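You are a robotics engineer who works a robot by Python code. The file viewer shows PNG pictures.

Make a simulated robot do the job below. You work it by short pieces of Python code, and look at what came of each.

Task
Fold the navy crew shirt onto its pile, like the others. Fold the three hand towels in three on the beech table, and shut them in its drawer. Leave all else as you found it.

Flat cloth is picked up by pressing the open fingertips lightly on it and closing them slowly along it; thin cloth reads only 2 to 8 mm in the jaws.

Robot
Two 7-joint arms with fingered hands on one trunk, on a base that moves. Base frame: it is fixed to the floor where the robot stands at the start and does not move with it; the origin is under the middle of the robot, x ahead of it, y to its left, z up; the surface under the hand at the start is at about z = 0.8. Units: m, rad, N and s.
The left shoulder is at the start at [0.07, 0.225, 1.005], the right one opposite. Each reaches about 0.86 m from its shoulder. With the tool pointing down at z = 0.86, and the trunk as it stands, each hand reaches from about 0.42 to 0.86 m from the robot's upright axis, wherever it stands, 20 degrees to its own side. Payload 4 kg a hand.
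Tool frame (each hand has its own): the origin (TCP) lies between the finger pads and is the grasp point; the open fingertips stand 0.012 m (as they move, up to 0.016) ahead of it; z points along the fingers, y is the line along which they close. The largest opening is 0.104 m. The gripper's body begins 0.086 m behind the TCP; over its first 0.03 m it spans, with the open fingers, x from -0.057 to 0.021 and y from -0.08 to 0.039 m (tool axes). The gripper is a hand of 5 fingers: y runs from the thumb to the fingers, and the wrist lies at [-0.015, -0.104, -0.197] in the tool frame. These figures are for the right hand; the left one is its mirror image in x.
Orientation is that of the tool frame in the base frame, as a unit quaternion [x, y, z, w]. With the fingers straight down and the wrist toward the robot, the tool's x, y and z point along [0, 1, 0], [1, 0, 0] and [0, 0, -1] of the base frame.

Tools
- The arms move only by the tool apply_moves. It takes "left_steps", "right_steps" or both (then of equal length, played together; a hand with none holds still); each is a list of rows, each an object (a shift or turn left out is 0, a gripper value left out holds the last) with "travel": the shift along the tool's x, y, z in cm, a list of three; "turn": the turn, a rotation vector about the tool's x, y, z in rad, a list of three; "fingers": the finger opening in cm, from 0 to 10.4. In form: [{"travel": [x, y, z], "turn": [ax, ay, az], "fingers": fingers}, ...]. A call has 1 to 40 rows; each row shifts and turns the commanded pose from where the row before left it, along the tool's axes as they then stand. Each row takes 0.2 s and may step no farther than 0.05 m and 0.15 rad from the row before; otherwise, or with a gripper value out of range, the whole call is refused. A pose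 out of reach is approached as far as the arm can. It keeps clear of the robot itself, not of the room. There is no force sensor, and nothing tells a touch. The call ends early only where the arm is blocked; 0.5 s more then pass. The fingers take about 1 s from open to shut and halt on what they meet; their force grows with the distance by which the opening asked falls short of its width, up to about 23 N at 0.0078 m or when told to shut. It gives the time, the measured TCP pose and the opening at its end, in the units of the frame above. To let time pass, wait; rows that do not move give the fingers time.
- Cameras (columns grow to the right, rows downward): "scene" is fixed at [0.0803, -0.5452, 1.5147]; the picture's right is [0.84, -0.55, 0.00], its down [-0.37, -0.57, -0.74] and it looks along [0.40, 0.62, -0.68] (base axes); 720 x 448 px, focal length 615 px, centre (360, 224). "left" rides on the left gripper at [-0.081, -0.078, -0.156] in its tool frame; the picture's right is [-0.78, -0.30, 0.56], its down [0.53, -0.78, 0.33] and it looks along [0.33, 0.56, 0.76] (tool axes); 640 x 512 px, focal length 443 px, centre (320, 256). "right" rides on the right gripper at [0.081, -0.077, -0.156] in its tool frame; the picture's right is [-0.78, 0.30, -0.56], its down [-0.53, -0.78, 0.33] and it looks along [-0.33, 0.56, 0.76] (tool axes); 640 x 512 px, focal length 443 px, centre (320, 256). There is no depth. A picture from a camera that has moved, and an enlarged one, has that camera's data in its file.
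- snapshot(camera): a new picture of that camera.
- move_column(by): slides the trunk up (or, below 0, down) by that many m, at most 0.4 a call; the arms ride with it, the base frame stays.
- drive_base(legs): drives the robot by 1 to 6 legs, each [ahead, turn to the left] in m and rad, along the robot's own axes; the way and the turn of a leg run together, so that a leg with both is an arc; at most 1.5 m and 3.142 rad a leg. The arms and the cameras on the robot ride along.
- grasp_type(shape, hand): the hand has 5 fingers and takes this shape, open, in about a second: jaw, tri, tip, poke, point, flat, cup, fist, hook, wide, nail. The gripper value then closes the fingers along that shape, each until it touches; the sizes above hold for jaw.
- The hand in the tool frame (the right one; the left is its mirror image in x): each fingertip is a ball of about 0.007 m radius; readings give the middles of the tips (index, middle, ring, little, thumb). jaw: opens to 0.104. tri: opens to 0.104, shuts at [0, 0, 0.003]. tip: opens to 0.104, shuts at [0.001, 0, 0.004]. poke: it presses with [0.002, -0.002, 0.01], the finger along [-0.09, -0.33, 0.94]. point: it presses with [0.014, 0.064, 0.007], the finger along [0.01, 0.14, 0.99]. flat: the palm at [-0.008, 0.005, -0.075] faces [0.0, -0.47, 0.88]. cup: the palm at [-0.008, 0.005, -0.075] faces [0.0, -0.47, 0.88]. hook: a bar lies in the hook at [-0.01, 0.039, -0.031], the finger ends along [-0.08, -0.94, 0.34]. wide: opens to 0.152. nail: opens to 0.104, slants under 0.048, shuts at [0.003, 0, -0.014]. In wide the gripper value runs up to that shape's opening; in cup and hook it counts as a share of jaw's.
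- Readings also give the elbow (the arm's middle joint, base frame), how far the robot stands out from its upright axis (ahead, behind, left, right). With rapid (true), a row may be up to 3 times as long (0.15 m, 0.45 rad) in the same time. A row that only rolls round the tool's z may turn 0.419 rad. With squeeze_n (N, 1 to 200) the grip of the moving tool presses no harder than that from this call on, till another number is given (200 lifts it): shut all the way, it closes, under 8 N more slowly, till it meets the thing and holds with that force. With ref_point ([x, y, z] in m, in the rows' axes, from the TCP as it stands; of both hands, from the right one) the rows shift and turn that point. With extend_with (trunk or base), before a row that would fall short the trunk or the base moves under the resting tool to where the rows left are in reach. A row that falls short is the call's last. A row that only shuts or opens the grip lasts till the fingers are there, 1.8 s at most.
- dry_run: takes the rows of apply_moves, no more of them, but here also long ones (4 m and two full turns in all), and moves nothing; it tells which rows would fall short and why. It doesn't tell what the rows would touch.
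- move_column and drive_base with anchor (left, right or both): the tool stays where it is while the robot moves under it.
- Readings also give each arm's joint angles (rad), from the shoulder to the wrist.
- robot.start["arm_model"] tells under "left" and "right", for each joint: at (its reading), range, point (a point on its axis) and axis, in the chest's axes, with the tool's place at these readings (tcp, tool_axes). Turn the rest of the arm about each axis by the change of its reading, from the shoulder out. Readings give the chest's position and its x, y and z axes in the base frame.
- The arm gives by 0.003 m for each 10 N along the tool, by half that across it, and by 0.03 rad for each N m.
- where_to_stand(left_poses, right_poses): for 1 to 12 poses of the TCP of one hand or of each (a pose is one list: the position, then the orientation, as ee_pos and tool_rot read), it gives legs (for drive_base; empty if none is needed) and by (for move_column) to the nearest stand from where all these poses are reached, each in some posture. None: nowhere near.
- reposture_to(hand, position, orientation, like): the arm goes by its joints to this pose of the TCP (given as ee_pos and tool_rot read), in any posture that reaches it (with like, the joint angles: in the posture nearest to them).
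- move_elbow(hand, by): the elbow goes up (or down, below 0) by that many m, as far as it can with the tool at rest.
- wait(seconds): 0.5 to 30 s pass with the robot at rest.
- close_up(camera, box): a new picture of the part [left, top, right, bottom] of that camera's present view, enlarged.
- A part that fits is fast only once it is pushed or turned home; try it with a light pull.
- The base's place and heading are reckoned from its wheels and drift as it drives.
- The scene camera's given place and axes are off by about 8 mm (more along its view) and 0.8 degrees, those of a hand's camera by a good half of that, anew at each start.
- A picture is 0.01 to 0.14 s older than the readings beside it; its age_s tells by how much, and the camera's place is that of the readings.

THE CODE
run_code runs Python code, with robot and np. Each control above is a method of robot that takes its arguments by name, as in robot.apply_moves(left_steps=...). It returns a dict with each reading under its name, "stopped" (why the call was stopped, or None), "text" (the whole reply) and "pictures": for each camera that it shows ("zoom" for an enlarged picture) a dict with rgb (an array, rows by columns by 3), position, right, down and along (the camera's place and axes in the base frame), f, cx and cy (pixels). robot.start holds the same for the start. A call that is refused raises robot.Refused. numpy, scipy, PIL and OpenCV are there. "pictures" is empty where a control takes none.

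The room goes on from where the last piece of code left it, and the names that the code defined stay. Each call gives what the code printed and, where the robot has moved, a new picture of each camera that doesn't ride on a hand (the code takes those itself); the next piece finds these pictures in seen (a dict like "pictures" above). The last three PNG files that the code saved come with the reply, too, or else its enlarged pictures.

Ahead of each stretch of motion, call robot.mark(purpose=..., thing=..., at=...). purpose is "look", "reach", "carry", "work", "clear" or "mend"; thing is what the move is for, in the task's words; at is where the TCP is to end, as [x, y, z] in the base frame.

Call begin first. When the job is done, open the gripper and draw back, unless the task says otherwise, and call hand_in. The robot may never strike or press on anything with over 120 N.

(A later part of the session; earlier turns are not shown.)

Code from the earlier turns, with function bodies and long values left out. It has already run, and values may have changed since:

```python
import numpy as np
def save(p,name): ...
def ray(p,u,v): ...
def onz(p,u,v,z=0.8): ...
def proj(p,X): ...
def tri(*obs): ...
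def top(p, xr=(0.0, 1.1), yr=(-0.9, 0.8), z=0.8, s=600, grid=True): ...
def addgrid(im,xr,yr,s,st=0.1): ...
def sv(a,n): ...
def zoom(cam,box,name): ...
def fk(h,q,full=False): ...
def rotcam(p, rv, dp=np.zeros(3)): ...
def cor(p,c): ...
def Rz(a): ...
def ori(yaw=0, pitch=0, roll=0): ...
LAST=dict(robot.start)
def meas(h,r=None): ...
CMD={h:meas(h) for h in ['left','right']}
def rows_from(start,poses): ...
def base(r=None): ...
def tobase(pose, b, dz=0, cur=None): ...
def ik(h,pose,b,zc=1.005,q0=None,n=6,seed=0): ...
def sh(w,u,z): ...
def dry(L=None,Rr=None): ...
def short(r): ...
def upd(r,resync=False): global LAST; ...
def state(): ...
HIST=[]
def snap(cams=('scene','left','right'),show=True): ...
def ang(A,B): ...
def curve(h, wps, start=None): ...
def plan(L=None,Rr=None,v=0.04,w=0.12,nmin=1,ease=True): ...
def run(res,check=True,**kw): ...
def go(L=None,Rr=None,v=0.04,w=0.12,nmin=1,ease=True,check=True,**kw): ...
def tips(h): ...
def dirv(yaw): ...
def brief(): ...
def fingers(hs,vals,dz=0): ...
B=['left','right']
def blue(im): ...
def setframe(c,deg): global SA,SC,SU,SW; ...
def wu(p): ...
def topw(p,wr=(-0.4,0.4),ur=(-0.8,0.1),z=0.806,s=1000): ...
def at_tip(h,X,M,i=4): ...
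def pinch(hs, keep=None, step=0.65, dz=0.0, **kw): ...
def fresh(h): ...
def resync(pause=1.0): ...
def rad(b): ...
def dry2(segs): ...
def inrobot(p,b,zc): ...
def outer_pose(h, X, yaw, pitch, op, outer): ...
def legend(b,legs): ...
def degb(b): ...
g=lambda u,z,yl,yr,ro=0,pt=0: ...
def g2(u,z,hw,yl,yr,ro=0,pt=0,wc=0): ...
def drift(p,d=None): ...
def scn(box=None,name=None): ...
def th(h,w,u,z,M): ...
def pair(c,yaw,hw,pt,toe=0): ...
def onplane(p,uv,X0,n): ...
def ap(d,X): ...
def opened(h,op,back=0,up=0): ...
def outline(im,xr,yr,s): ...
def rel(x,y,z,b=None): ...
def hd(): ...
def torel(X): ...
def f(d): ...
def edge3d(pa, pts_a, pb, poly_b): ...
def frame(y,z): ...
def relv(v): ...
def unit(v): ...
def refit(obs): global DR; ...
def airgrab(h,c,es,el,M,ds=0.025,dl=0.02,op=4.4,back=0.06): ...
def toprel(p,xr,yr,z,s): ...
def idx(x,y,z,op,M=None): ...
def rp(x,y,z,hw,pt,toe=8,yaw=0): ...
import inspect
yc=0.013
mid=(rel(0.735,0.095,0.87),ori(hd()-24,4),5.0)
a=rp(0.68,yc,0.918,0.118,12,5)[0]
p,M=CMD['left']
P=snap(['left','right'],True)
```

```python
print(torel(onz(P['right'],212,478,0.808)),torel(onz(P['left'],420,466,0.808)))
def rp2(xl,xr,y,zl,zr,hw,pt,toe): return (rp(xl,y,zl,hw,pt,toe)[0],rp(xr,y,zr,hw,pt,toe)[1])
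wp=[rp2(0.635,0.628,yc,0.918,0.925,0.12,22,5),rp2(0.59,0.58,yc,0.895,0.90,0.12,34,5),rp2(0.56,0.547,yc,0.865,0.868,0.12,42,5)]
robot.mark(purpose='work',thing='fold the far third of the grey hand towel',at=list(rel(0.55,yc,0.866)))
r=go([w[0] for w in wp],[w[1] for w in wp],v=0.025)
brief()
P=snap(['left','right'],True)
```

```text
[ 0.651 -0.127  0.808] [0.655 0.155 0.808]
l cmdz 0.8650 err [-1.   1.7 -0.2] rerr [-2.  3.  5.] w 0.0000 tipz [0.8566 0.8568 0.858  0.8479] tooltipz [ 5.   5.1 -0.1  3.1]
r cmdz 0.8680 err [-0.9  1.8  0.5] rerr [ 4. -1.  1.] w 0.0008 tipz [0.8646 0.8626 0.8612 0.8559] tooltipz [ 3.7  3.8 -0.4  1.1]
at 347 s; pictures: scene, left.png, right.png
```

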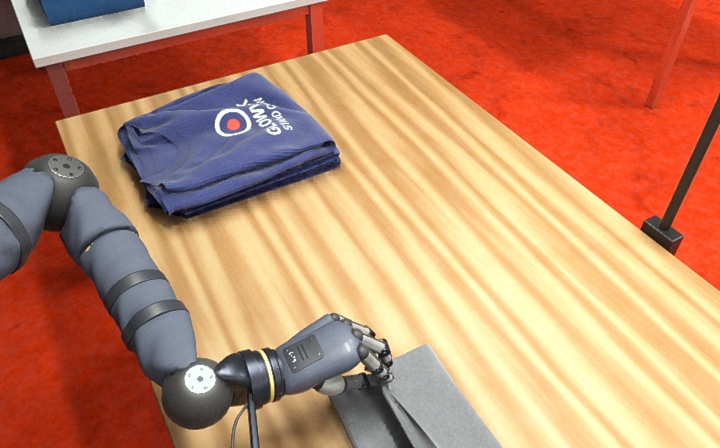

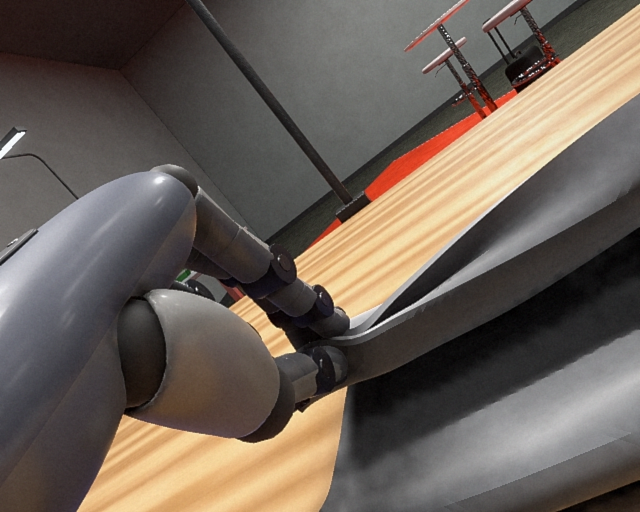

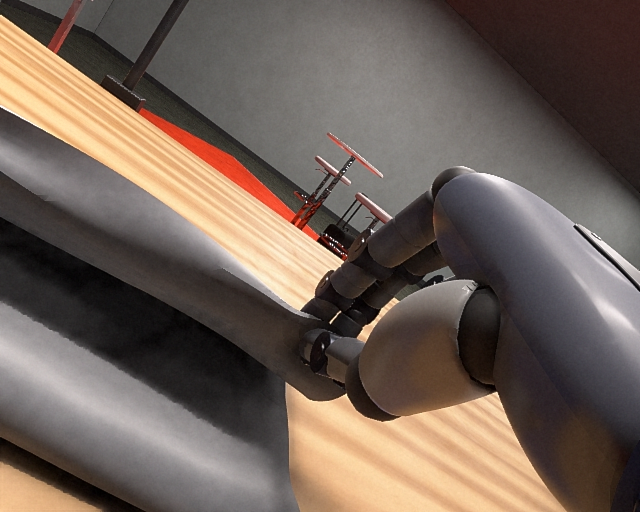

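```python
S=scn([300,300,540,448],'zs.png')
S0=drift(seen['scene'])
for uv in [(428,345),(331,398),(354,446),(503,446)]: print(uv,np.round(torel(onz(S0,*uv,0.81)),4))
for h,pts in (('left',[(450,505),(638,410)]),('right',[(2,440),(120,508)])):
    for uv in pts: print(h,uv,np.round(torel(onz(P[h],*uv,0.806)),4))
```

```text
(428, 345) [0.676 0.182 0.81 ]
(331, 398) [0.519 0.177 0.81 ]
(354, 446) [0.512 0.104 0.81 ]
(503, 446) [0.668 0.013 0.81 ]
left (450, 505) [0.512 0.118 0.806]
left (638, 410) [0.513 0.051 0.806]
right (2, 440) [ 0.496 -0.028  0.806]
right (120, 508) [ 0.492 -0.069  0.806]
at 347 s; pictures: zs.png
```

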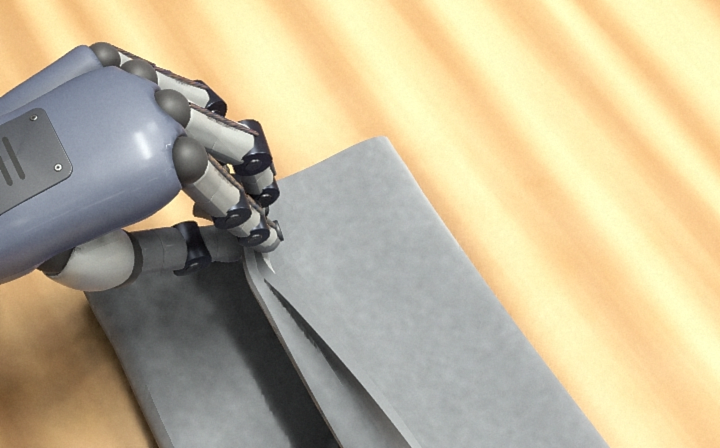

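```python
w=rp2(0.546,0.533,yc,0.840,0.840,0.12,46,5)
robot.mark(purpose='work',thing='fold the far third of the grey hand towel',at=list(rel(0.54,yc,0.84)))
r=go([w[0]],[w[1]],v=0.015)
if r:
    robot.mark(purpose='clear',thing='grey hand towel',at=list(rel(0.545,yc,0.847)))
    W={h:[(CMD[h][0]+CMD[h][1][:,1]*0.008,CMD[h][1],2.2)] for h in B}
    r=go(W['left'],W['right'],nmin=2,ease=False)
brief()
P=snap(['left','right'],False);S=scn([300,300,540,448],'zs.png');save(P['left'],'left.png');save(P['right'],'right.png')
```

```text
l cmdz 0.8458 err [-1.   1.7  0.2] rerr [-1.  7.  5.] w 0.0216 tipz [0.8503 0.85   0.8507 0.8232] tooltipz [ 3.6  3.5 -0.8  3.1]
r cmdz 0.8458 err [-1.1  0.9  0.1] rerr [2. 5. 1.] w 0.0199 tipz [0.8492 0.8496 0.8506 0.8225] tooltipz [4.3 4.6 0.  2.8]
at 351 s; pictures: scene, zs.png, left.png, right.png
```

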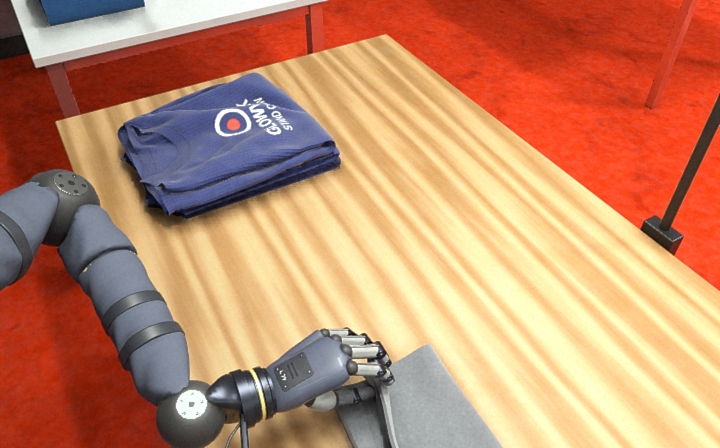

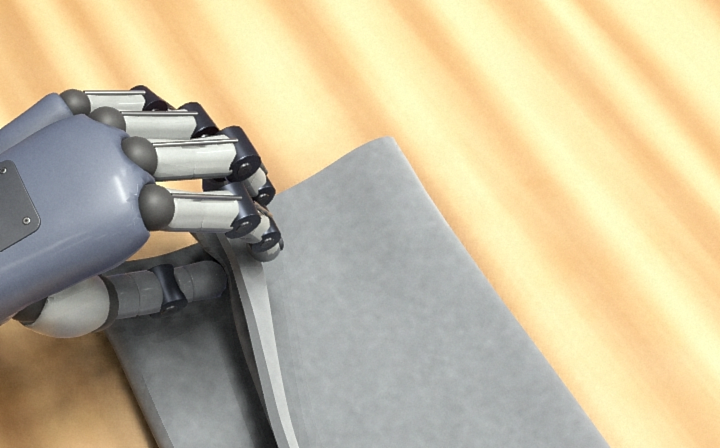

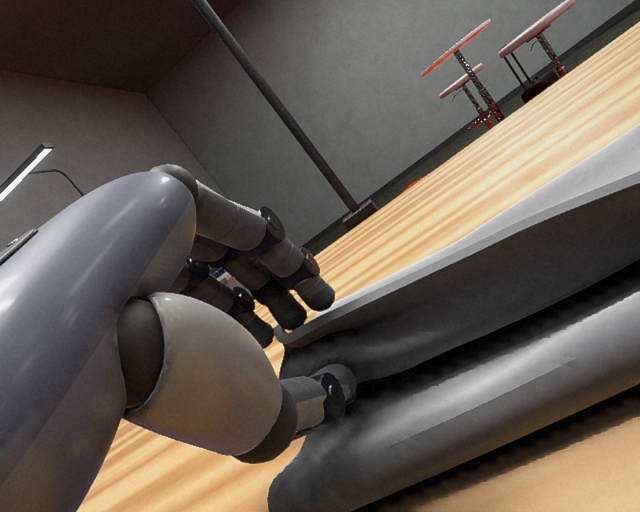

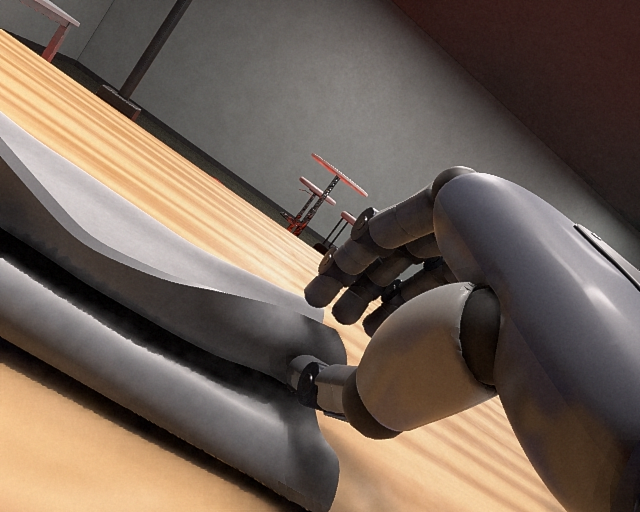

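```python
wp=[rp2(0.515,0.505,yc,0.852,0.852,0.12,42,5),rp2(0.488,0.482,yc,0.860,0.860,0.122,34,5),rp2(0.48,0.48,yc,0.93,0.93,0.13,5,5)]
robot.mark(purpose='clear',thing='grey hand towel',at=list(rel(0.48,yc,0.93)))
r=go([(*w[0],f) for w,f in zip(wp,(2.2,2.6,4))],[(*w[1],f) for w,f in zip(wp,(2.2,2.6,4))],v=0.02)
state();print(LAST['text'][-900:])
P=snap(['left','right'],True)
```

```text
left pos [ 0.3072 -0.184   0.9307] err [-0.4  0.9  0.7] rerr [-0.001  0.007  0.003] w 0.0376 q [ 1.59  0.9  -1.54  2.3   0.9  -1.42  1.36] elb [0.13, 0.151, 1.111]
right pos [ 0.2965 -0.4433  0.9309] err [-0.7  1.4  0.9] rerr [-0.002 -0.    -0.001] w 0.0385 q [ 1.56  0.8  -1.51  2.28  0.88 -1.49  1.41] elb [0.117, -0.768, 1.103]
base [-0.1777, -0.3086, -0.04] chest [-0.1791, -0.3083, 1.105] t 353.3
03, -0.0278, 0.0037]]
left_joint angles: [1.593, 0.897, -1.541, 2.299, 0.904, -1.421, 1.363]
left_elbow: [0.13, 0.151, 1.111]
right_ee_pos: [0.2965, -0.4433, 0.9309]
right_tool_rot: [0.69, 0.723, 0.031, 0.031]
right_gripper_width: 0.0385
right_shape: jaw
right_fingertips: [[0.0059, 0.0271, 0.0036], [-0.011, 0.0267, 0.0041], [-0.0265, 0.0269, 0.0007], [-0.0426, 0.0294, -0.0122], [-0.0012, -0.0271, 0.0032]]
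right_joint angles: [1.559, 0.803, -1.508, 2.285, 0.878, -1.491, 1.41]
right_elbow: [0.117, -0.768, 1.103]
left joints allow a turn about the tool's z of: [4.189, -1.745]
right joints allow a turn about the tool's z of: [1.571, -4.189]
trunk travel left (down, up): [-0.598, 0.342]
robot x, y, heading: [-0.1777, -0.3086, -0.04]
stands out: [0.54, 0.27, 0.54, 0.51]
chest position: [-0.1791, -0.3083, 1.105]
chest axes: [[0.9993, -0.0378, -0.0003], [0.0378, 0.9993, 0.0], [0.0003, 0.0, 1.0]]
at 353 s; pictures: scene, left.png, right.png
```

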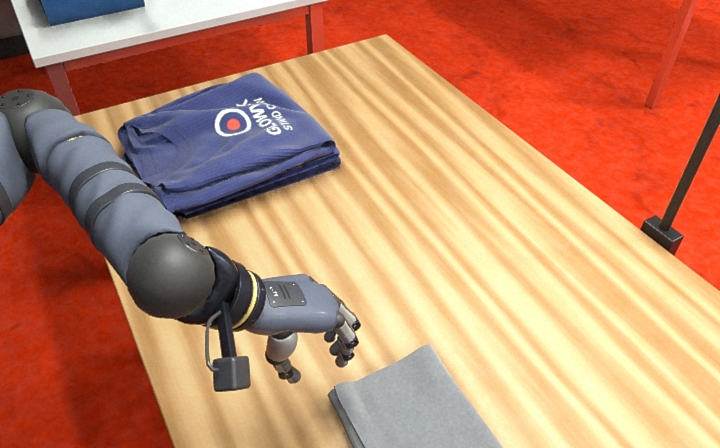

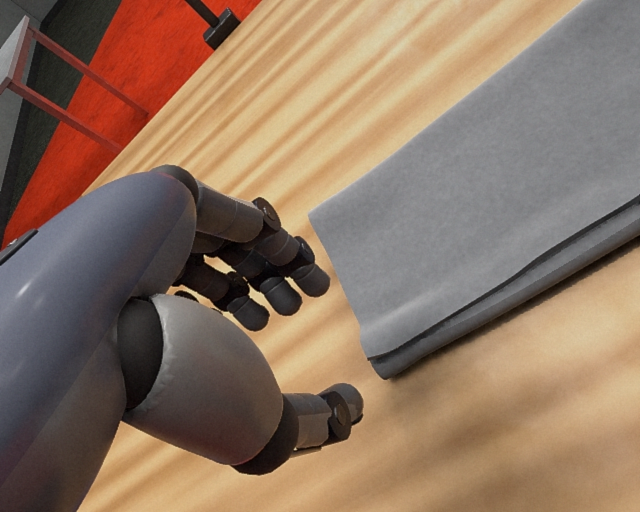

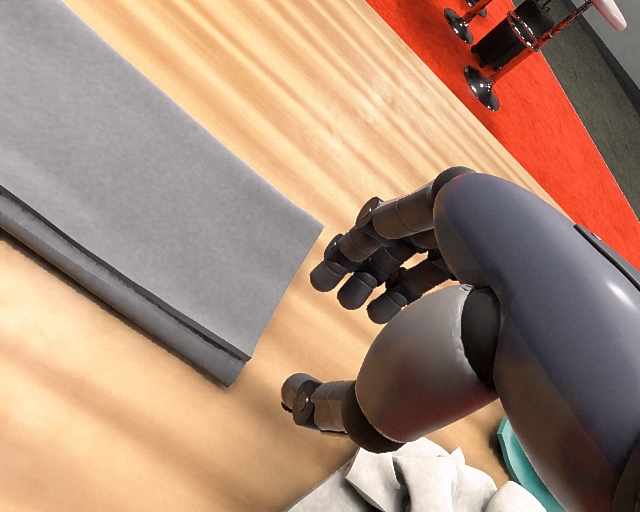

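```python
PG=P
for h,pts in (('left',[(308,214,0.815),(368,358,0.82),(386,378,0.805),(638,198,0.82),(638,236,0.805),(582,1,0.815)]),('right',[(324,226,0.815),(250,357,0.82),(229,387,0.805),(2,186,0.82),(2,228,0.805),(62,1,0.815)])):
    for u,v,z in pts: print(h,(u,v),np.round(torel(onz(P[h],u,v,z)),4))
print(len(HIST), type(HIST[0]))
print(robot.start['arm_model']['right'])
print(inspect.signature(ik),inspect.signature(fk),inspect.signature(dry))
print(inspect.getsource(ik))
```

```text
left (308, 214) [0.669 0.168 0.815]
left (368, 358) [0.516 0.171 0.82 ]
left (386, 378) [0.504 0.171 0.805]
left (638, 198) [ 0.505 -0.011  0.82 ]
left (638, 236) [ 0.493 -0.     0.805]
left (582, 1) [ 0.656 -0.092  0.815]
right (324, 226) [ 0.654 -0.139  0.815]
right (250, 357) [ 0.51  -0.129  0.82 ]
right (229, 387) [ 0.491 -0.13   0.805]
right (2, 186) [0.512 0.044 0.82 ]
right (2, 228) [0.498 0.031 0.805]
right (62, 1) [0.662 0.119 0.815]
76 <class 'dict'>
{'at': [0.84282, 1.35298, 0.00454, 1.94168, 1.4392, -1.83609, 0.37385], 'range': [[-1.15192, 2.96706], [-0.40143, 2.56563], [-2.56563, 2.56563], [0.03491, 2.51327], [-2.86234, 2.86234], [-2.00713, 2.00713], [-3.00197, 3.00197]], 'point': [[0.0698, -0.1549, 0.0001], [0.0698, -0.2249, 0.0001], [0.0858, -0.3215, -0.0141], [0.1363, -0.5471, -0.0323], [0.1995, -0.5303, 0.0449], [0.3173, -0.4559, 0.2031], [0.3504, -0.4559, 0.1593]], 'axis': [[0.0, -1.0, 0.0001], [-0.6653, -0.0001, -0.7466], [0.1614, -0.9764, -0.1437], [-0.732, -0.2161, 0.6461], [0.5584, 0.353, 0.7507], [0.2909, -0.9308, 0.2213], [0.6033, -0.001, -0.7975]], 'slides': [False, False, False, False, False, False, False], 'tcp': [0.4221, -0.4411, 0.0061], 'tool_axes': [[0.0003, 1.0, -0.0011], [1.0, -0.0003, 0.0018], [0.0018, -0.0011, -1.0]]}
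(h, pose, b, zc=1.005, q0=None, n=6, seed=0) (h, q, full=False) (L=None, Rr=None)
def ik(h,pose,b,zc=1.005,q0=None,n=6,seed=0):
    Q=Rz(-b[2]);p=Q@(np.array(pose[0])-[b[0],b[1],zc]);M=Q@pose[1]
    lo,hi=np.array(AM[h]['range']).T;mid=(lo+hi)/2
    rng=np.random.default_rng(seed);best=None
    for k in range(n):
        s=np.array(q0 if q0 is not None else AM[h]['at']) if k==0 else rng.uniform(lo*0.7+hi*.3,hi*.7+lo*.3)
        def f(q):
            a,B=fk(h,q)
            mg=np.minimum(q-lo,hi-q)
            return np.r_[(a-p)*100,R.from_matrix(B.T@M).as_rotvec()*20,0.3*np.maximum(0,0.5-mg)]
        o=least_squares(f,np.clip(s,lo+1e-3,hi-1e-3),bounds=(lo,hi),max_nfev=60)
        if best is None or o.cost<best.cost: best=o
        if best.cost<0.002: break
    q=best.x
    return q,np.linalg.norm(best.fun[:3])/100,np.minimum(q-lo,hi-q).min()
at 353 s; pictures: none, as the robot has not moved
```

```python
X=np.array([0.06,-0.68,0.695])
for i,Hh in enumerate(HIST):
    for c,p in Hh.items():
        if c=='scene' or not isinstance(p,dict) or 'position' not in p: continue
        d=(X-p['position'])@p['along']
        if d>0.05:
            uv=proj(p,X)
            if -40<uv[0]<680 and -40<uv[1]<550: print(i,c,np.round(uv),round(d,2),np.round(p['position'],2))
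```

```text
0 right [282. 488.] 0.58 [-0.01 -0.36  1.27]
22 right [ 33. 322.] 0.34 [ 0.01 -0.66  1.1 ]
56 left [590. 532.] 0.7 [ 0.37 -0.08  1.33]
57 left [582. 538.] 0.68 [ 0.36 -0.11  1.32]
58 left [460. 448.] 0.78 [ 0.43 -0.16  1.31]
59 left [469. 448.] 0.74 [ 0.42 -0.18  1.27]
at 353 s; pictures: none, as the robot has not moved
```

```python
save(HIST[0]['right'],'a.png');save(HIST[22]['right'],'b.png');save(HIST[58]['left'],'c.png')
```

```text
at 353 s; pictures: a.png, b.png, c.png
```

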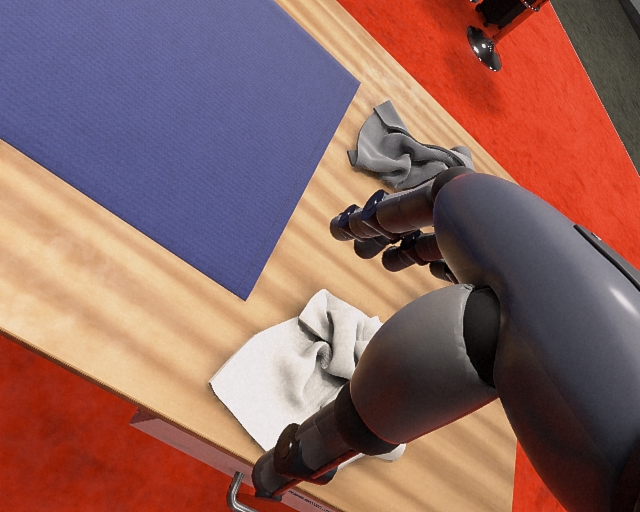

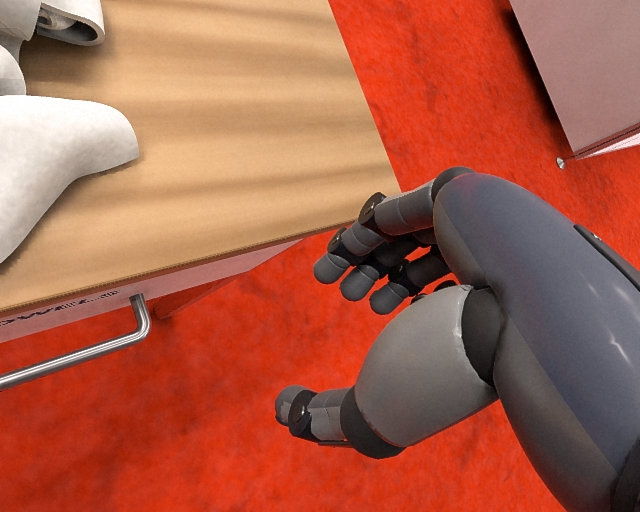

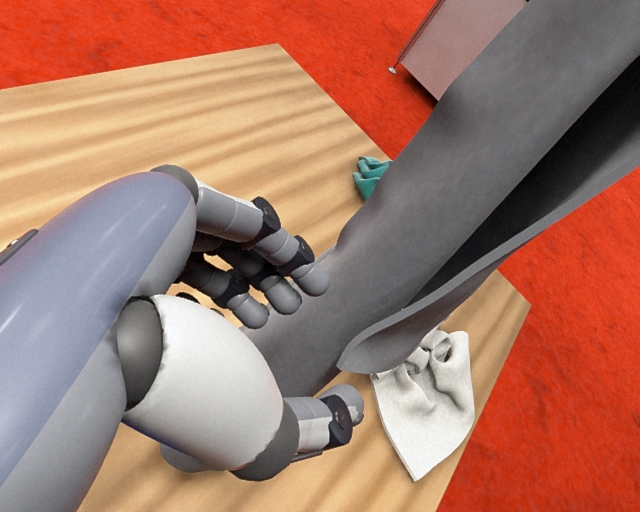

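```python
b0=base()
print(np.round(b0,4))
robot.mark(purpose='reach',thing='drawer handle',at=[-0.015,-0.775,0.93])
r=upd(robot.drive_base(legs=[[0,-0.92]]));print(r['stopped'])
resync(0.3);state()
P=snap(['left','right'],True)
```

```text
[-0.1777 -0.3086 -0.04  ]
None
left pos [ 0.2193 -0.6135  0.9307] err [0. 0. 0.] rerr [ 0. -0. -0.] w 0.0376 q [ 1.59  0.9  -1.54  2.3   0.9  -1.42  1.36] elb [0.373, -0.267, 1.11]
right pos [ 0.0092 -0.7653  0.9306] err [0. 0. 0.] rerr [0. 0. 0.] w 0.0385 q [ 1.56  0.8  -1.51  2.28  0.87 -1.49  1.41] elb [-0.358, -0.826, 1.103]
base [-0.1805, -0.3072, -0.945] chest [-0.1788, -0.3082, 1.105] t 356.1
at 356 s; pictures: scene, left.png, right.png
```

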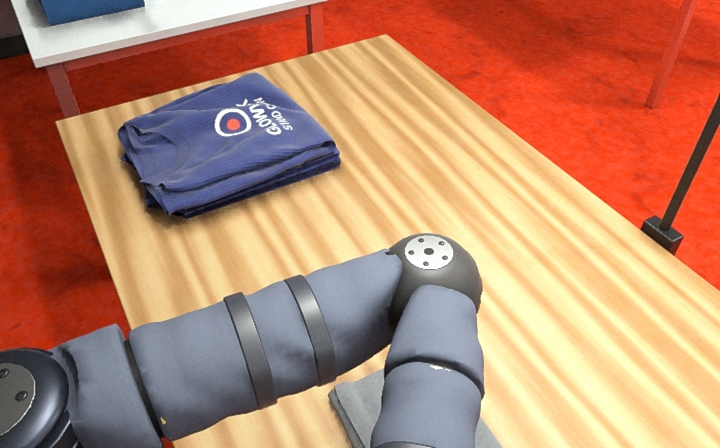

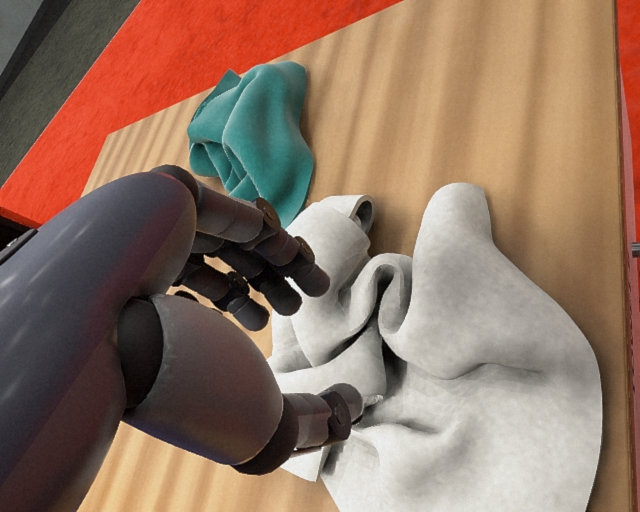

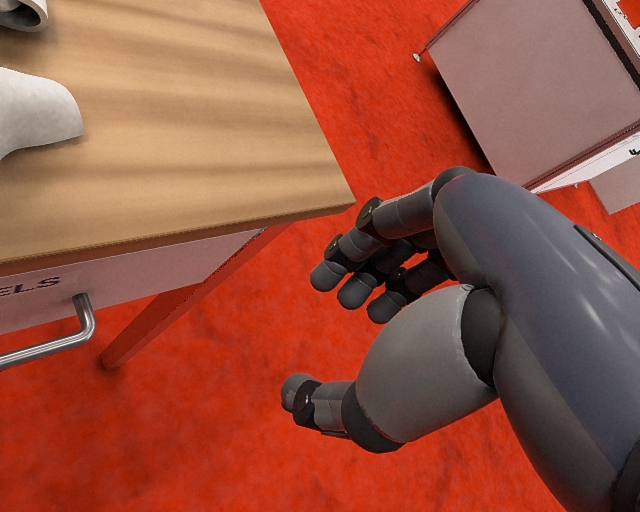

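```python
P1=P
E=[onz(P['right'],*uv,0.8) for uv in [(2,263),(180,233),(355,202)]]+[onz(P['left'],*uv,0.8) for uv in [(613,2),(626,300),(633,510)]]
print(np.round(E,4))
E=np.array(E);k=np.polyfit(E[:,1],E[:,0],1);print(k,np.degrees(np.arctan(k[0])))
n=unit([1,-k[0],0]);X0=np.array([k[1],0,0.8])
for off in (0,0.005):
  print([np.round(onplane(P['right'],uv,X0+n*off,n),4) for uv in [(80,297),(205,281),(265,230),(2,333)]])
print(tri((P['right'],80,299),(P['left'],632,250)))
for z in (0.69,0.70): print([np.round(onz(P['right'],*uv,z),4) for uv in [(88,330),(2,362),(80,297)]])
zoom('right',[0,240,200,400],'zr.png');zoom('left',[540,200,640,300],'zl.png')
```

```text
[[ 0.121  -0.69    0.8   ]
 [ 0.1181 -0.7972  0.8   ]
 [ 0.1145 -0.9918  0.8   ]
 [ 0.1146 -0.9     0.8   ]
 [ 0.118  -0.6734  0.8   ]
 [ 0.1204 -0.5704  0.8   ]]
[0.01596147 0.13008344] 0.9144472220399426
[array([ 0.1182, -0.7473,  0.7037]), array([ 0.1159, -0.8865,  0.6466]), array([ 0.1158, -0.8923,  0.7719]), array([ 0.1189, -0.6979,  0.6572])]
[array([ 0.1231, -0.7521,  0.6864]), array([ 0.1208, -0.8976,  0.6267]), array([ 0.1207, -0.9038,  0.7577]), array([ 0.1239, -0.7004,  0.6377])]
(array([ 0.11757352, -0.74776061,  0.69996172]), [array([-0. ,  0.1]), array([-0.1, -0. ])])
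[array([ 0.0935, -0.7479,  0.69  ]), array([ 0.0899, -0.6882,  0.69  ]), array([ 0.1221, -0.7511,  0.69  ])]
[array([ 0.0914, -0.7452,  0.7   ]), array([ 0.0879, -0.6871,  0.7   ]), array([ 0.1192, -0.7483,  0.7   ])]
at 356 s; pictures: zr.png, zl.png
```

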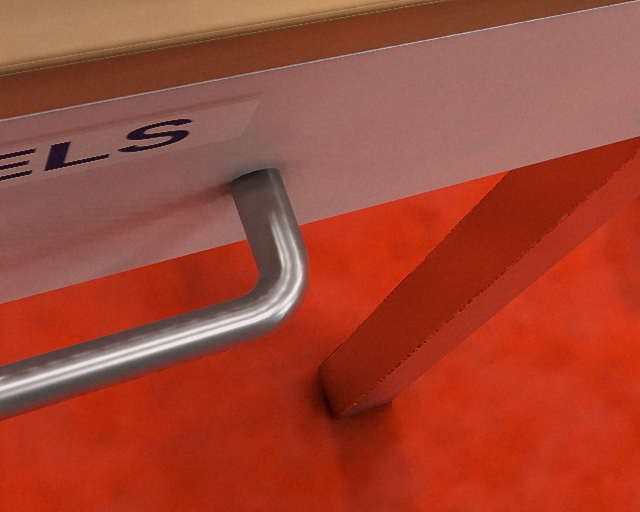

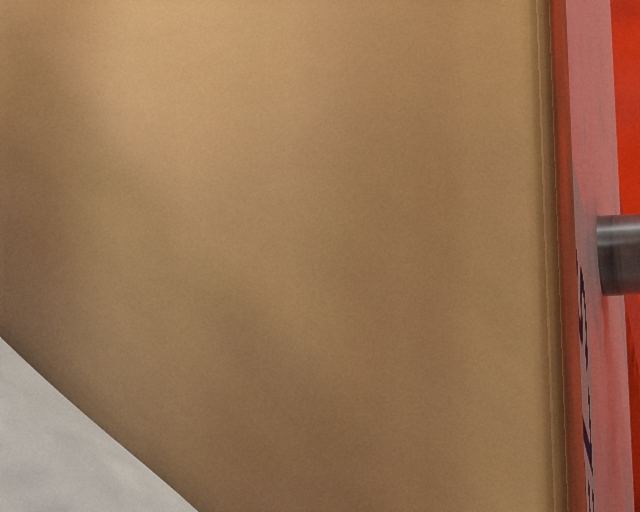

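```python
MH=ori(-1,50);Hb=np.array([0.088,-0.662,0.70]);pull=-dirv(-0.9)
hov=Hb-MH[:,2]*0.075
mid=(np.array([0.0,-0.72,0.84]),ori(-25,28))
print(short(dry(None,[mid,(hov,MH),(Hb,MH),(Hb+pull*0.12,MH),(Hb+pull*0.24,MH),(Hb+pull*0.36,MH)])))
for X in (hov,Hb,Hb+pull*0.18,Hb+pull*0.36): print(ik('right',(X,MH),base(),1.105,q0=LAST['right_joint angles'] if 'right_joint angles' in LAST else None,n=1))
```

```text
every row is in reach
(array([ 0.44073421,  0.92759744, -1.35028826,  1.99425003, -1.80006766,
       -0.36648294,  2.50197   ]), np.float64(2.7446110455730874e-15), np.float64(0.4999999999998823))
(array([ 0.73805347,  0.71295918, -1.72910212,  1.7401468 , -1.6590179 ,
       -0.57726096,  2.50272026]), np.float64(2.8845920833466987e-06), np.float64(0.4992497447594042))
(array([ 0.82467158,  1.10523139, -2.10816751,  1.92479419, -1.96884393,
       -0.89171146,  2.70116171]), np.float64(7.529308289775575e-06), np.float64(0.3008082877370728))
(array([ 0.55801504,  1.42504741, -2.06563   ,  1.79031749,  0.7616688 ,
        1.21853066, -0.18399849]), np.float64(1.56542430709323e-15), np.float64(0.4999999999999907))
at 356 s; pictures: scene
```

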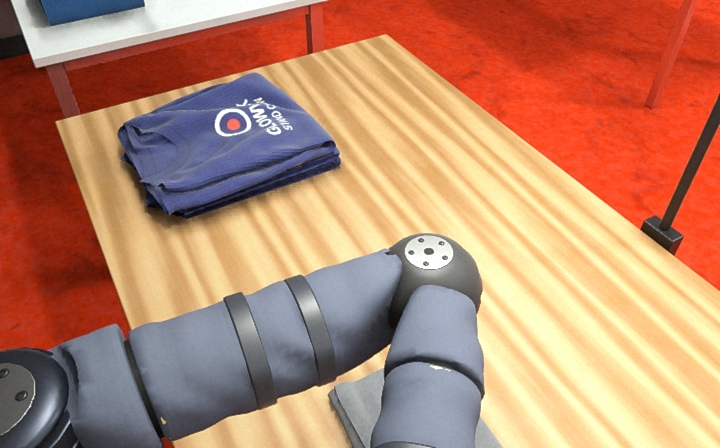

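```python
robot.mark(purpose='reach',thing='drawer handle',at=list(Hb))
r=go(None,[(*mid,4.0),(hov,MH,4.0)])
state()
P=snap(['right'],True);P2=P
print(np.round(proj(P['right'],np.array([[0.088,-0.60,0.70],[0.088,-0.668,0.70],[0.088,-0.745,0.70]]))))
```

```text
left pos [ 0.2193 -0.6132  0.9304] err [ 0.   0.3 -0.3] rerr [0.002 0.001 0.004] w 0.0376 q [ 1.59  0.9  -1.54  2.3   0.9  -1.42  1.36] elb [0.373, -0.267, 1.11]
right pos [ 0.03   -0.662   0.7476] err [-0.6 -1.  -0.6] rerr [ 0.     0.003 -0.003] w 0.0387 q [ 0.65  0.95 -1.61  2.   -1.66 -0.5   2.44] elb [-0.453, -0.75, 0.938]
base [-0.1805, -0.3072, -0.943] chest [-0.1793, -0.3083, 1.1047] t 359.1
[[139. 306.]
 [251. 366.]
 [354. 420.]]
at 359 s; pictures: scene, right.png
```

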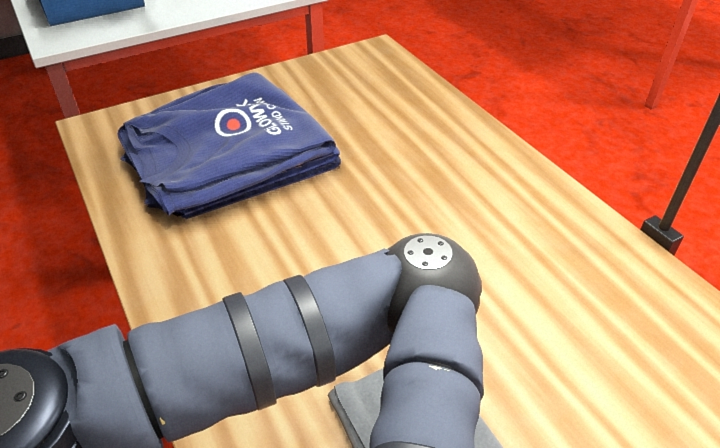

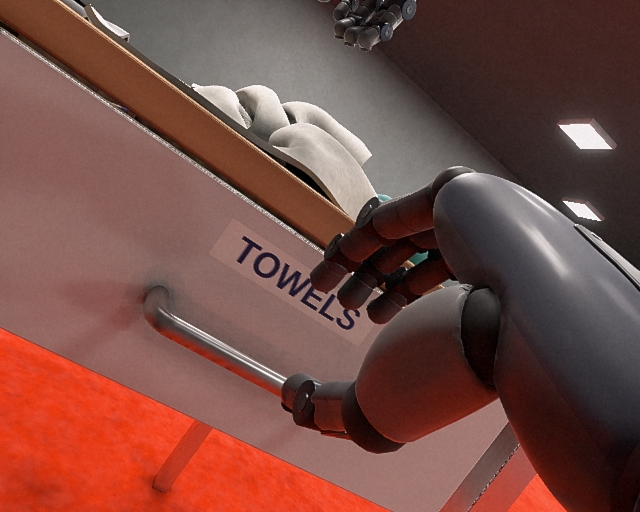

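```python
def planeof(p,a,b):
    ra=(a[0]-p['cx'])/p['f']*p['right']+(a[1]-p['cy'])/p['f']*p['down']+p['along']
    rb=(b[0]-p['cx'])/p['f']*p['right']+(b[1]-p['cy'])/p['f']*p['down']+p['along']
    return p['position'],unit(np.cross(ra,rb))
X0b,nb=planeof(P1['right'],(2,362),(75,340))
for uv in [(165,322),(220,351),(280,384)]: print(np.round(onplane(P2['right'],uv,X0b,nb),4))
n=unit([1,-0.016,0]);X0=np.array([0.130,0,0.8])
for uv in [(157,296),(2,328),(390,510),(2,28),(325,250),(440,510)]: print(uv,np.round(onplane(P2['right'],uv,X0,n),4))
```

```text
[ 0.0898 -0.6153  0.6982]
[ 0.089  -0.6486  0.6986]
[ 0.0882 -0.6894  0.6983]
(157, 296) [ 0.1203 -0.608   0.6976]
(2, 328) [ 0.1212 -0.5504  0.64  ]
(390, 510) [ 0.1165 -0.8428  0.6395]
(2, 28) [ 0.1223 -0.4798  0.7741]
(325, 250) [ 0.1192 -0.6754  0.7751]
(440, 510) [ 0.1159 -0.8834  0.6572]
at 359 s; pictures: none, as the robot has not moved
```

```python
Hb=np.array([0.089,-0.671,0.6984])+MH[:,2]*0.003
robot.mark(purpose='reach',thing='drawer handle',at=list(Hb))
r=go(None,[(Hb-MH[:,2]*0.03,MH,2.7),(Hb,MH,2.7)],v=0.025)
brief()
if r:
    r=run({'right':[(Hb,MH,0.0)]},check=False)
    brief()
    P=snap(['right'],False);zoom('right',[220,220,440,440],'zr.png')
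```

```text
l cmdz 0.9307 err [ 0.   0.2 -0.4] rerr [2. 1. 4.] w 0.0376 tipz [0.9219 0.9214 0.9247 0.9174] tooltipz [3.6 4.1 0.7 3.7]
r cmdz 0.6965 err [ 0.  -1.1 -0.4] rerr [ 0.  3. -3.] w 0.0278 tipz [0.7015 0.702  0.7044 0.6716] tooltipz [4.5 3.9 0.8 2.4]
l cmdz 0.9307 err [ 0.3  0.3 -0.5] rerr [2. 1. 4.] w 0.0376 tipz [0.9218 0.9213 0.9246 0.9173] tooltipz [3.6 4.1 0.7 3.7]
r cmdz 0.6965 err [ 0.4 -1.2 -0.3] rerr [-1.  4. -3.] w 0.0067 tipz [0.6915 0.692  0.6964 0.6751] tooltipz [4.9 4.2 0.3 2.7]
at 362 s; pictures: scene, zr.png
```

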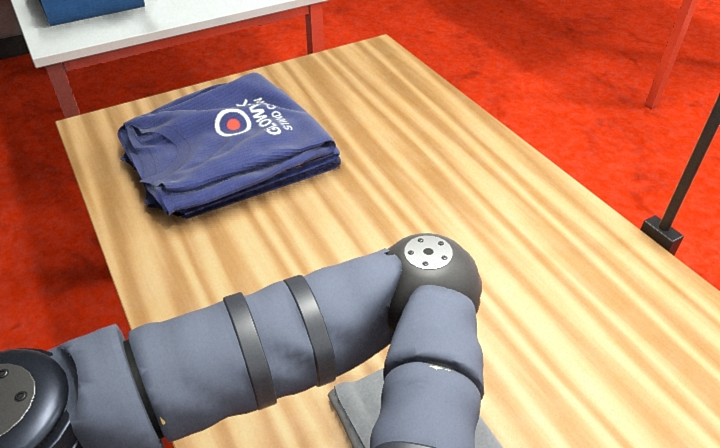

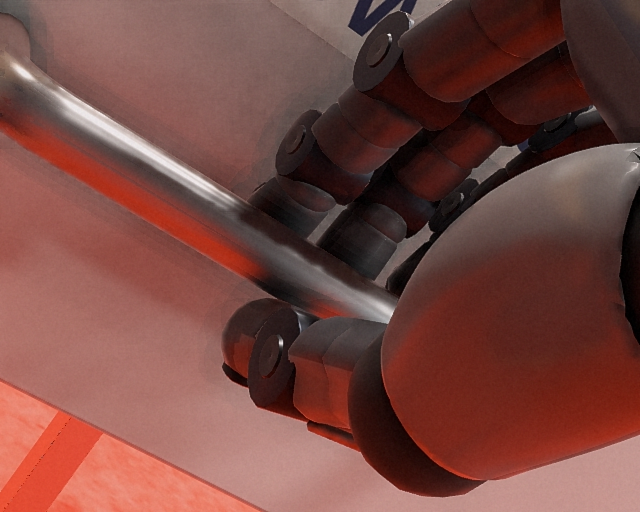

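```python
robot.mark(purpose='work',thing='open the drawer',at=list(Hb+pull*0.2))
r=go(None,[(Hb+pull*0.20,MH)],v=0.02)
brief();state()
P=snap(['left','right'],True)
```

```text
l cmdz 0.9307 err [ 0.3 -0.1 -0.6] rerr [2. 1. 4.] w 0.0376 tipz [0.9217 0.9212 0.9245 0.9172] tooltipz [3.6 4.1 0.7 3.7]
r cmdz 0.6965 err [ 1.1  0.1 -1.8] rerr [-7.  2. -1.] w 0.0039 tipz [0.6882 0.6895 0.6932 0.6761] tooltipz [3.  3.  0.3 2.3]
left pos [ 0.2196 -0.6136  0.9301] err [ 0.3 -0.1 -0.6] rerr [0.002 0.001 0.004] w 0.0376 q [ 1.59  0.9  -1.54  2.3   0.9  -1.42  1.36] elb [0.373, -0.267, 1.11]
right pos [-0.1076 -0.6678  0.6947] err [ 1.1  0.1 -1.8] rerr [-0.007  0.002 -0.001] w 0.0039 q [ 0.59  1.18 -1.83  1.9  -2.13 -0.83  2.81] elb [-0.516, -0.733, 0.982]
base [-0.1805, -0.3072, -0.943] chest [-0.179, -0.3087, 1.1047] t 365.0
at 365 s; pictures: scene, left.png, right.png
```

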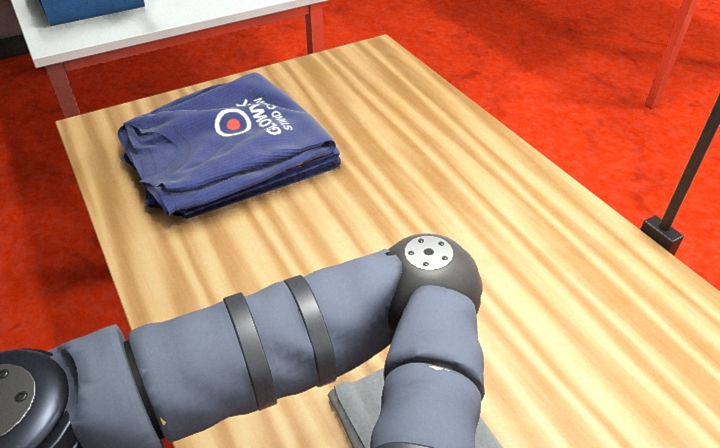

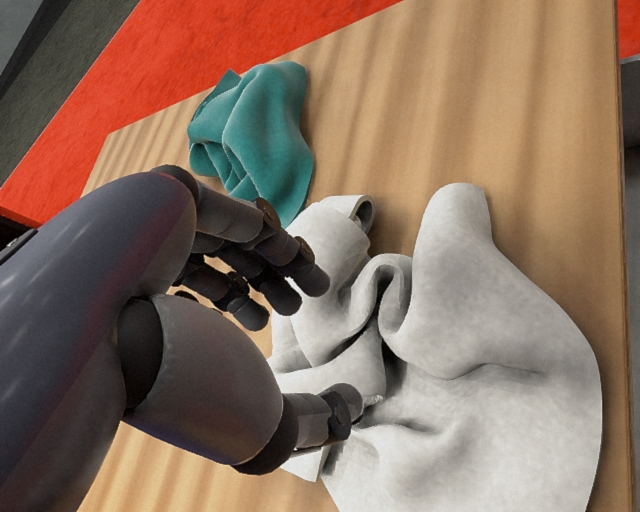

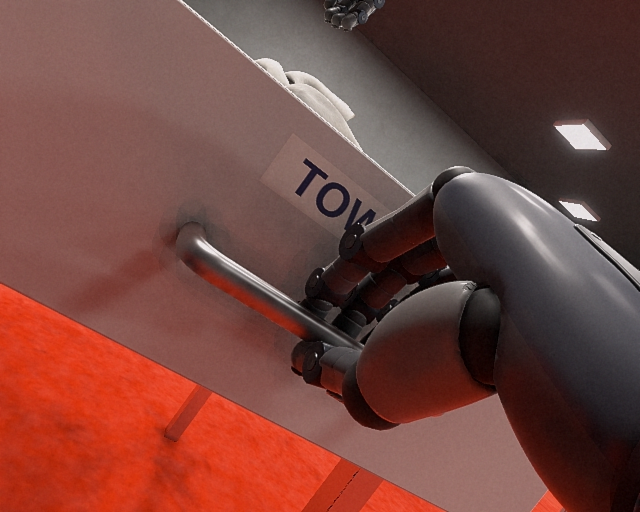

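```python
for d in (0.27,0.31,0.335):
    robot.mark(purpose='work',thing='open the drawer',at=list(Hb+pull*d))
    r=go(None,[(Hb+pull*d,MH)],v=0.015,ease=False)
    brief()
    if r is None: break
    e=meas('right')[0]-CMD['right'][0]
    if abs(e[0])>0.003 or LAST['right_gripper_width']<0.001: break
state()
P=snap(['right'],True)
```

```text
l cmdz 0.9307 err [ 0.3  0.2 -0.5] rerr [2. 1. 4.] w 0.0376 tipz [0.9218 0.9213 0.9246 0.9173] tooltipz [3.6 4.1 0.7 3.7]
r cmdz 0.6965 err [ 1.9  0.7 -1.7] rerr [-7. -1. -0.] w 0.0037 tipz [0.6883 0.6896 0.6926 0.6762] tooltipz [3.  3.  0.2 2.3]
l cmdz 0.9307 err [ 0.1  0.4 -0.3] rerr [2. 1. 4.] w 0.0376 tipz [0.922  0.9215 0.9248 0.9175] tooltipz [3.6 4.1 0.7 3.7]
r cmdz 0.6965 err [ 1.   1.  -1.6] rerr [-8. -0.  1.] w 0.0037 tipz [0.6884 0.6896 0.6927 0.6763] tooltipz [ 3.   3.2 -0.4  2.3]
l cmdz 0.9307 err [ 0.1  0.2 -0.4] rerr [2. 1. 4.] w 0.0376 tipz [0.9219 0.9214 0.9247 0.9174] tooltipz [3.6 4.1 0.7 3.7]
r cmdz 0.6965 err [ 1.4  1.2 -1.6] rerr [-8. -0.  1.] w 0.0034 tipz [0.6884 0.6896 0.6927 0.6763] tooltipz [ 3.   3.2 -0.4  2.3]
left pos [ 0.2194 -0.6133  0.9303] err [ 0.1  0.2 -0.4] rerr [0.002 0.001 0.004] w 0.0376 q [ 1.59  0.9  -1.54  2.3   0.9  -1.42  1.36] elb [0.373, -0.267, 1.11]
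right pos [-0.2423 -0.6646  0.6949] err [ 1.4  1.2 -1.6] rerr [-0.008 -0.     0.001] w 0.0034 q [ 0.49  1.39 -1.94  1.8  -2.36 -1.14  2.96] elb [-0.562, -0.711, 1.033]
base [-0.1805, -0.3072, -0.943] chest [-0.1792, -0.3083, 1.1047] t 368.3
at 368 s; pictures: scene, right.png
```

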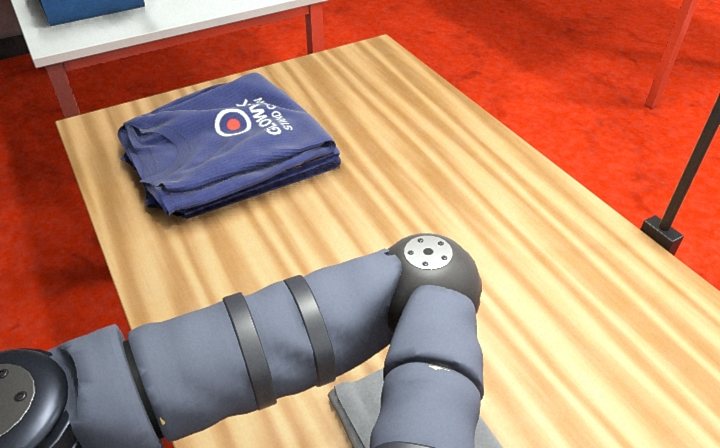

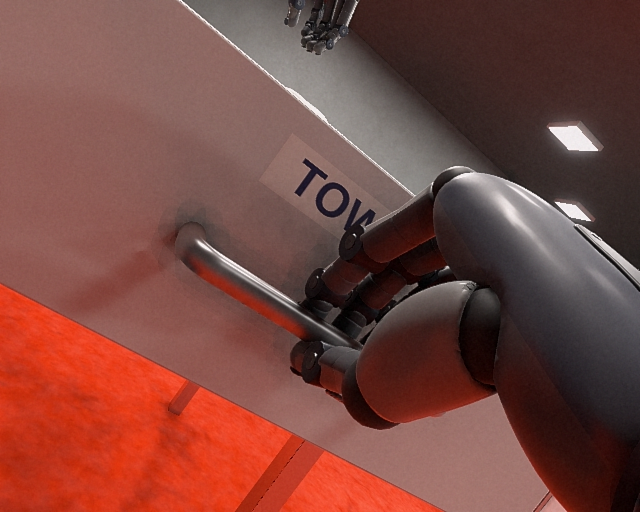

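```python
for d in (0.352,0.37):
    robot.mark(purpose='work',thing='open the drawer',at=list(Hb+pull*d))
    r=go(None,[(Hb+pull*d,MH)],v=0.01,ease=False)
    brief()
    if r is None: break
    e=meas('right')[0]-CMD['right'][0]
    if abs(e[0])>0.003 or LAST['right_gripper_width']<0.001: break
state()
```

```text
l cmdz 0.9307 err [ 0.3  0.4 -0.4] rerr [1. 3. 4.] w 0.0376 tipz [0.9219 0.9213 0.9247 0.9174] tooltipz [3.6 4.1 0.7 3.7]
r cmdz 0.6965 err [ 1.7  1.2 -1.6] rerr [-8. -0.  1.] w 0.0034 tipz [0.6884 0.6896 0.6927 0.6763] tooltipz [ 3.   3.2 -0.4  2.3]
l cmdz 0.9307 err [ 2.3  0.6 -1.2] rerr [1. 3. 4.] w 0.0376 tipz [0.9211 0.9205 0.9239 0.9166] tooltipz [3.6 4.1 0.7 3.7]
r cmdz 0.6965 err [ 9.9  1.3 -2.1] rerr [-7. -5.  8.] w 0.0024 tipz [0.69   0.6891 0.6935 0.6778] tooltipz [3.4 4.2 0.2 1.7]
left pos [ 0.2216 -0.6129  0.9295] err [ 2.3  0.6 -1.2] rerr [0.001 0.003 0.004] w 0.0376 q [ 1.59  0.9  -1.54  2.3   0.9  -1.42  1.36] elb [0.373, -0.266, 1.11]
right pos [-0.2688 -0.6639  0.6944] err [ 9.9  1.3 -2.1] rerr [-0.007 -0.005  0.008] w 0.0024 q [ 0.46  1.41 -1.95  1.75 -2.4  -1.23  2.98] elb [-0.566, -0.708, 1.039]
base [-0.1804, -0.3073, -0.943] chest [-0.1771, -0.3085, 1.1046] t 369.9
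at 370 s; pictures: scene
```

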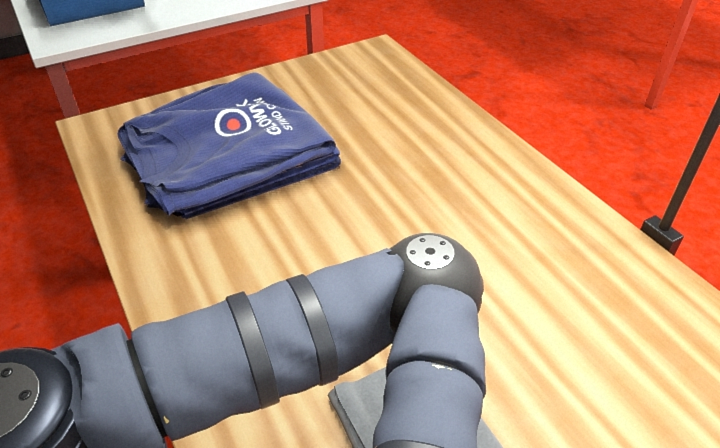

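```python
Hs=Hb+pull*0.354
rdy=rp(0.48,0.013,0.93,0.125,5,5)[1]
w=[(Hs,MH,2.7),(Hs-MH[:,2]*0.04,MH,3.0),(np.array([-0.295,-0.72,0.80]),ori(-12,42),4.0),(np.array([-0.21,-0.83,0.86]),ori(-30,24),4.5),(np.array([-0.09,-0.83,0.91]),ori(-42,10),5.0)]
print(short(dry(None,[x[:2] for x in w]+[rdy])))
robot.mark(purpose='clear',thing='drawer handle',at=list(rdy[0]))
r=go(None,[w[0]],nmin=2,ease=False)
if r: r=go(None,w[1:]+[(*rdy,5.0)],v=0.035)
state()
P=snap(['left','right'],True)
```

```text
right hand would fall short: row 3, 4, 5 (row 3: joint 7 at its end (1 is at the shoulder); short by 0.09 m and 0.227 rad; another posture of the arm reaches the last pose; with extend_with the robot looks for a place from which the rows are in reach)
DRY: right hand would fall short: row 11 (row 11: joint 7 at its end (1 is at the shoulder); short by 0.029 m and 0.087 rad; another posture of the arm reaches the last pose; with extend_with the robot looks for a place from which the rows are in reach)
left pos [ 0.2192 -0.6137  0.9298] err [-0.1 -0.2 -0.9] rerr [0.002 0.001 0.002] w 0.0376 q [ 1.59  0.9  -1.54  2.3   0.9  -1.42  1.36] elb [0.373, -0.267, 1.11]
right pos [-0.2629 -0.6654  0.6967] err [-0.2  0.1  0.2] rerr [ 0.001 -0.    -0.004] w 0.0216 q [ 0.47  1.42 -1.94  1.78 -2.38 -1.19  2.98] elb [-0.5669, -0.707, 1.04]
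base [-0.1805, -0.3071, -0.945] chest [-0.179, -0.3083, 1.1047] t 370.8
at 371 s; pictures: scene, left.png, right.png
```

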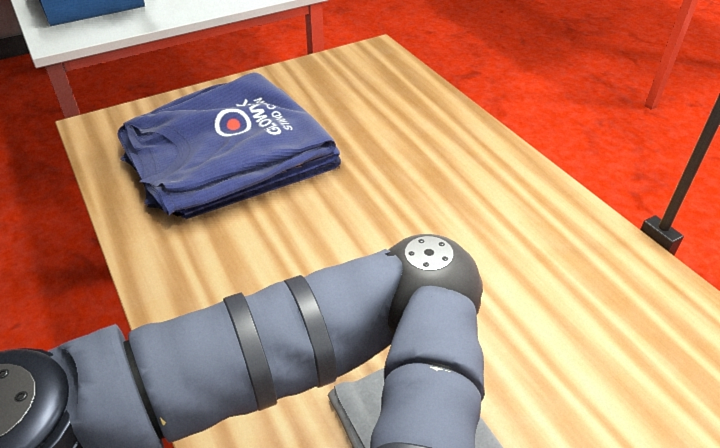

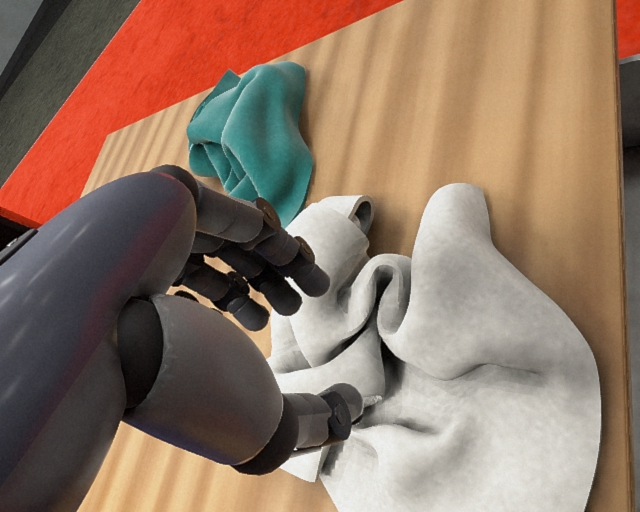

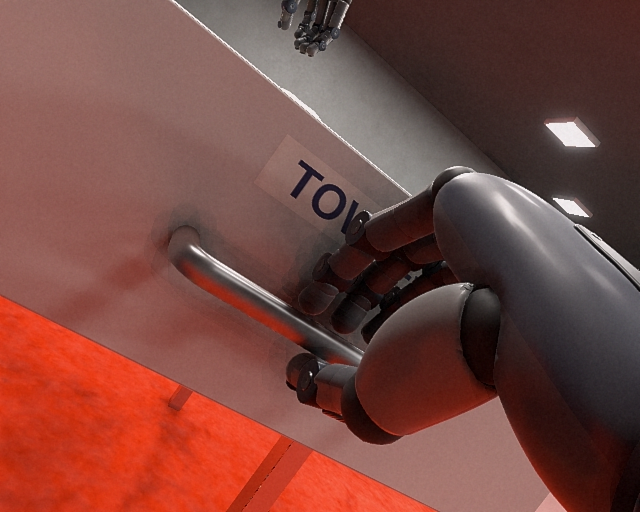

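```python
c1=[(Hs-MH[:,2]*0.04,MH,3.0),(np.array([-0.285,-0.67,0.80]),ori(-10,52),4.0),(np.array([-0.20,-0.69,0.83]),ori(-20,48),4.0),(np.array([-0.07,-0.74,0.85]),ori(-30,32),4.5)]
c2=[(Hs-MH[:,2]*0.04,MH,3.0),(np.array([-0.285,-0.69,0.80]),ori(-25,45),4.0),(np.array([-0.20,-0.75,0.83]),ori(-42,35),4.0),(np.array([-0.08,-0.78,0.87]),ori(-48,20),4.5)]
c3=[(Hs-MH[:,2]*0.04,MH,3.0),(np.array([-0.285,-0.70,0.80]),ori(-5,62),4.0),(np.array([-0.18,-0.72,0.83]),ori(-10,60),4.0),(np.array([-0.03,-0.74,0.84]),ori(-22,40),4.5)]
c4=[(Hs-MH[:,2]*0.04,MH,3.0),(np.array([-0.285,-0.67,0.80]),ori(-20,25),4.0),(np.array([-0.18,-0.72,0.82]),ori(-40,10),4.0),(np.array([-0.05,-0.76,0.87]),ori(-48,5),4.5)]
q0=np.array(LAST['right_joint angles']) if 'right_joint angles' in LAST else None
print([k for k in LAST if 'joint' in k])
for c in (c1,c2,c3,c4):
    res=plan(None,c+[(*rdy,5.0)],0.035,0.12,1,True)
    d=robot.dry_run(right_steps=rows_from(CMD['right'],res['right'][:40]))
    print(len(res['right']),short(d)[:200])
```

```text
['left_joint angles', 'right_joint angles', "right joints allow a turn about the tool's z of"]
22 right hand would fall short: row 12, 13, 14, 15, 16, 17, 18, 19, 20, 21, 22 (row 12: joint 4 at its end (1 is at the shoulder); short by 0.032 m and 0.07 rad; another posture of the arm reaches the la
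22 right hand would fall short: row 12, 13, 14, 15, 16, 17, 18, 19, 20, 21, 22 (row 12: joint 4 at its end (1 is at the shoulder); short by 0.025 m and 0.07 rad; another posture of the arm reaches the la
28 right hand would fall short: row 5, 6, 8 (row 5: joint 3, 7 at its end (1 is at the shoulder); short by 0.023 m and 0.052 rad; another posture of the arm reaches the last pose; with extend_with the ro
22 right hand would fall short: row 10, 11, 12, 13, 14, 15, 16, 17, 18, 19, 20, 21, 22 (row 10: joint 4 at its end (1 is at the shoulder); short by 0.011 m and 0.07 rad; another posture of the arm reache
at 371 s; pictures: scene
```

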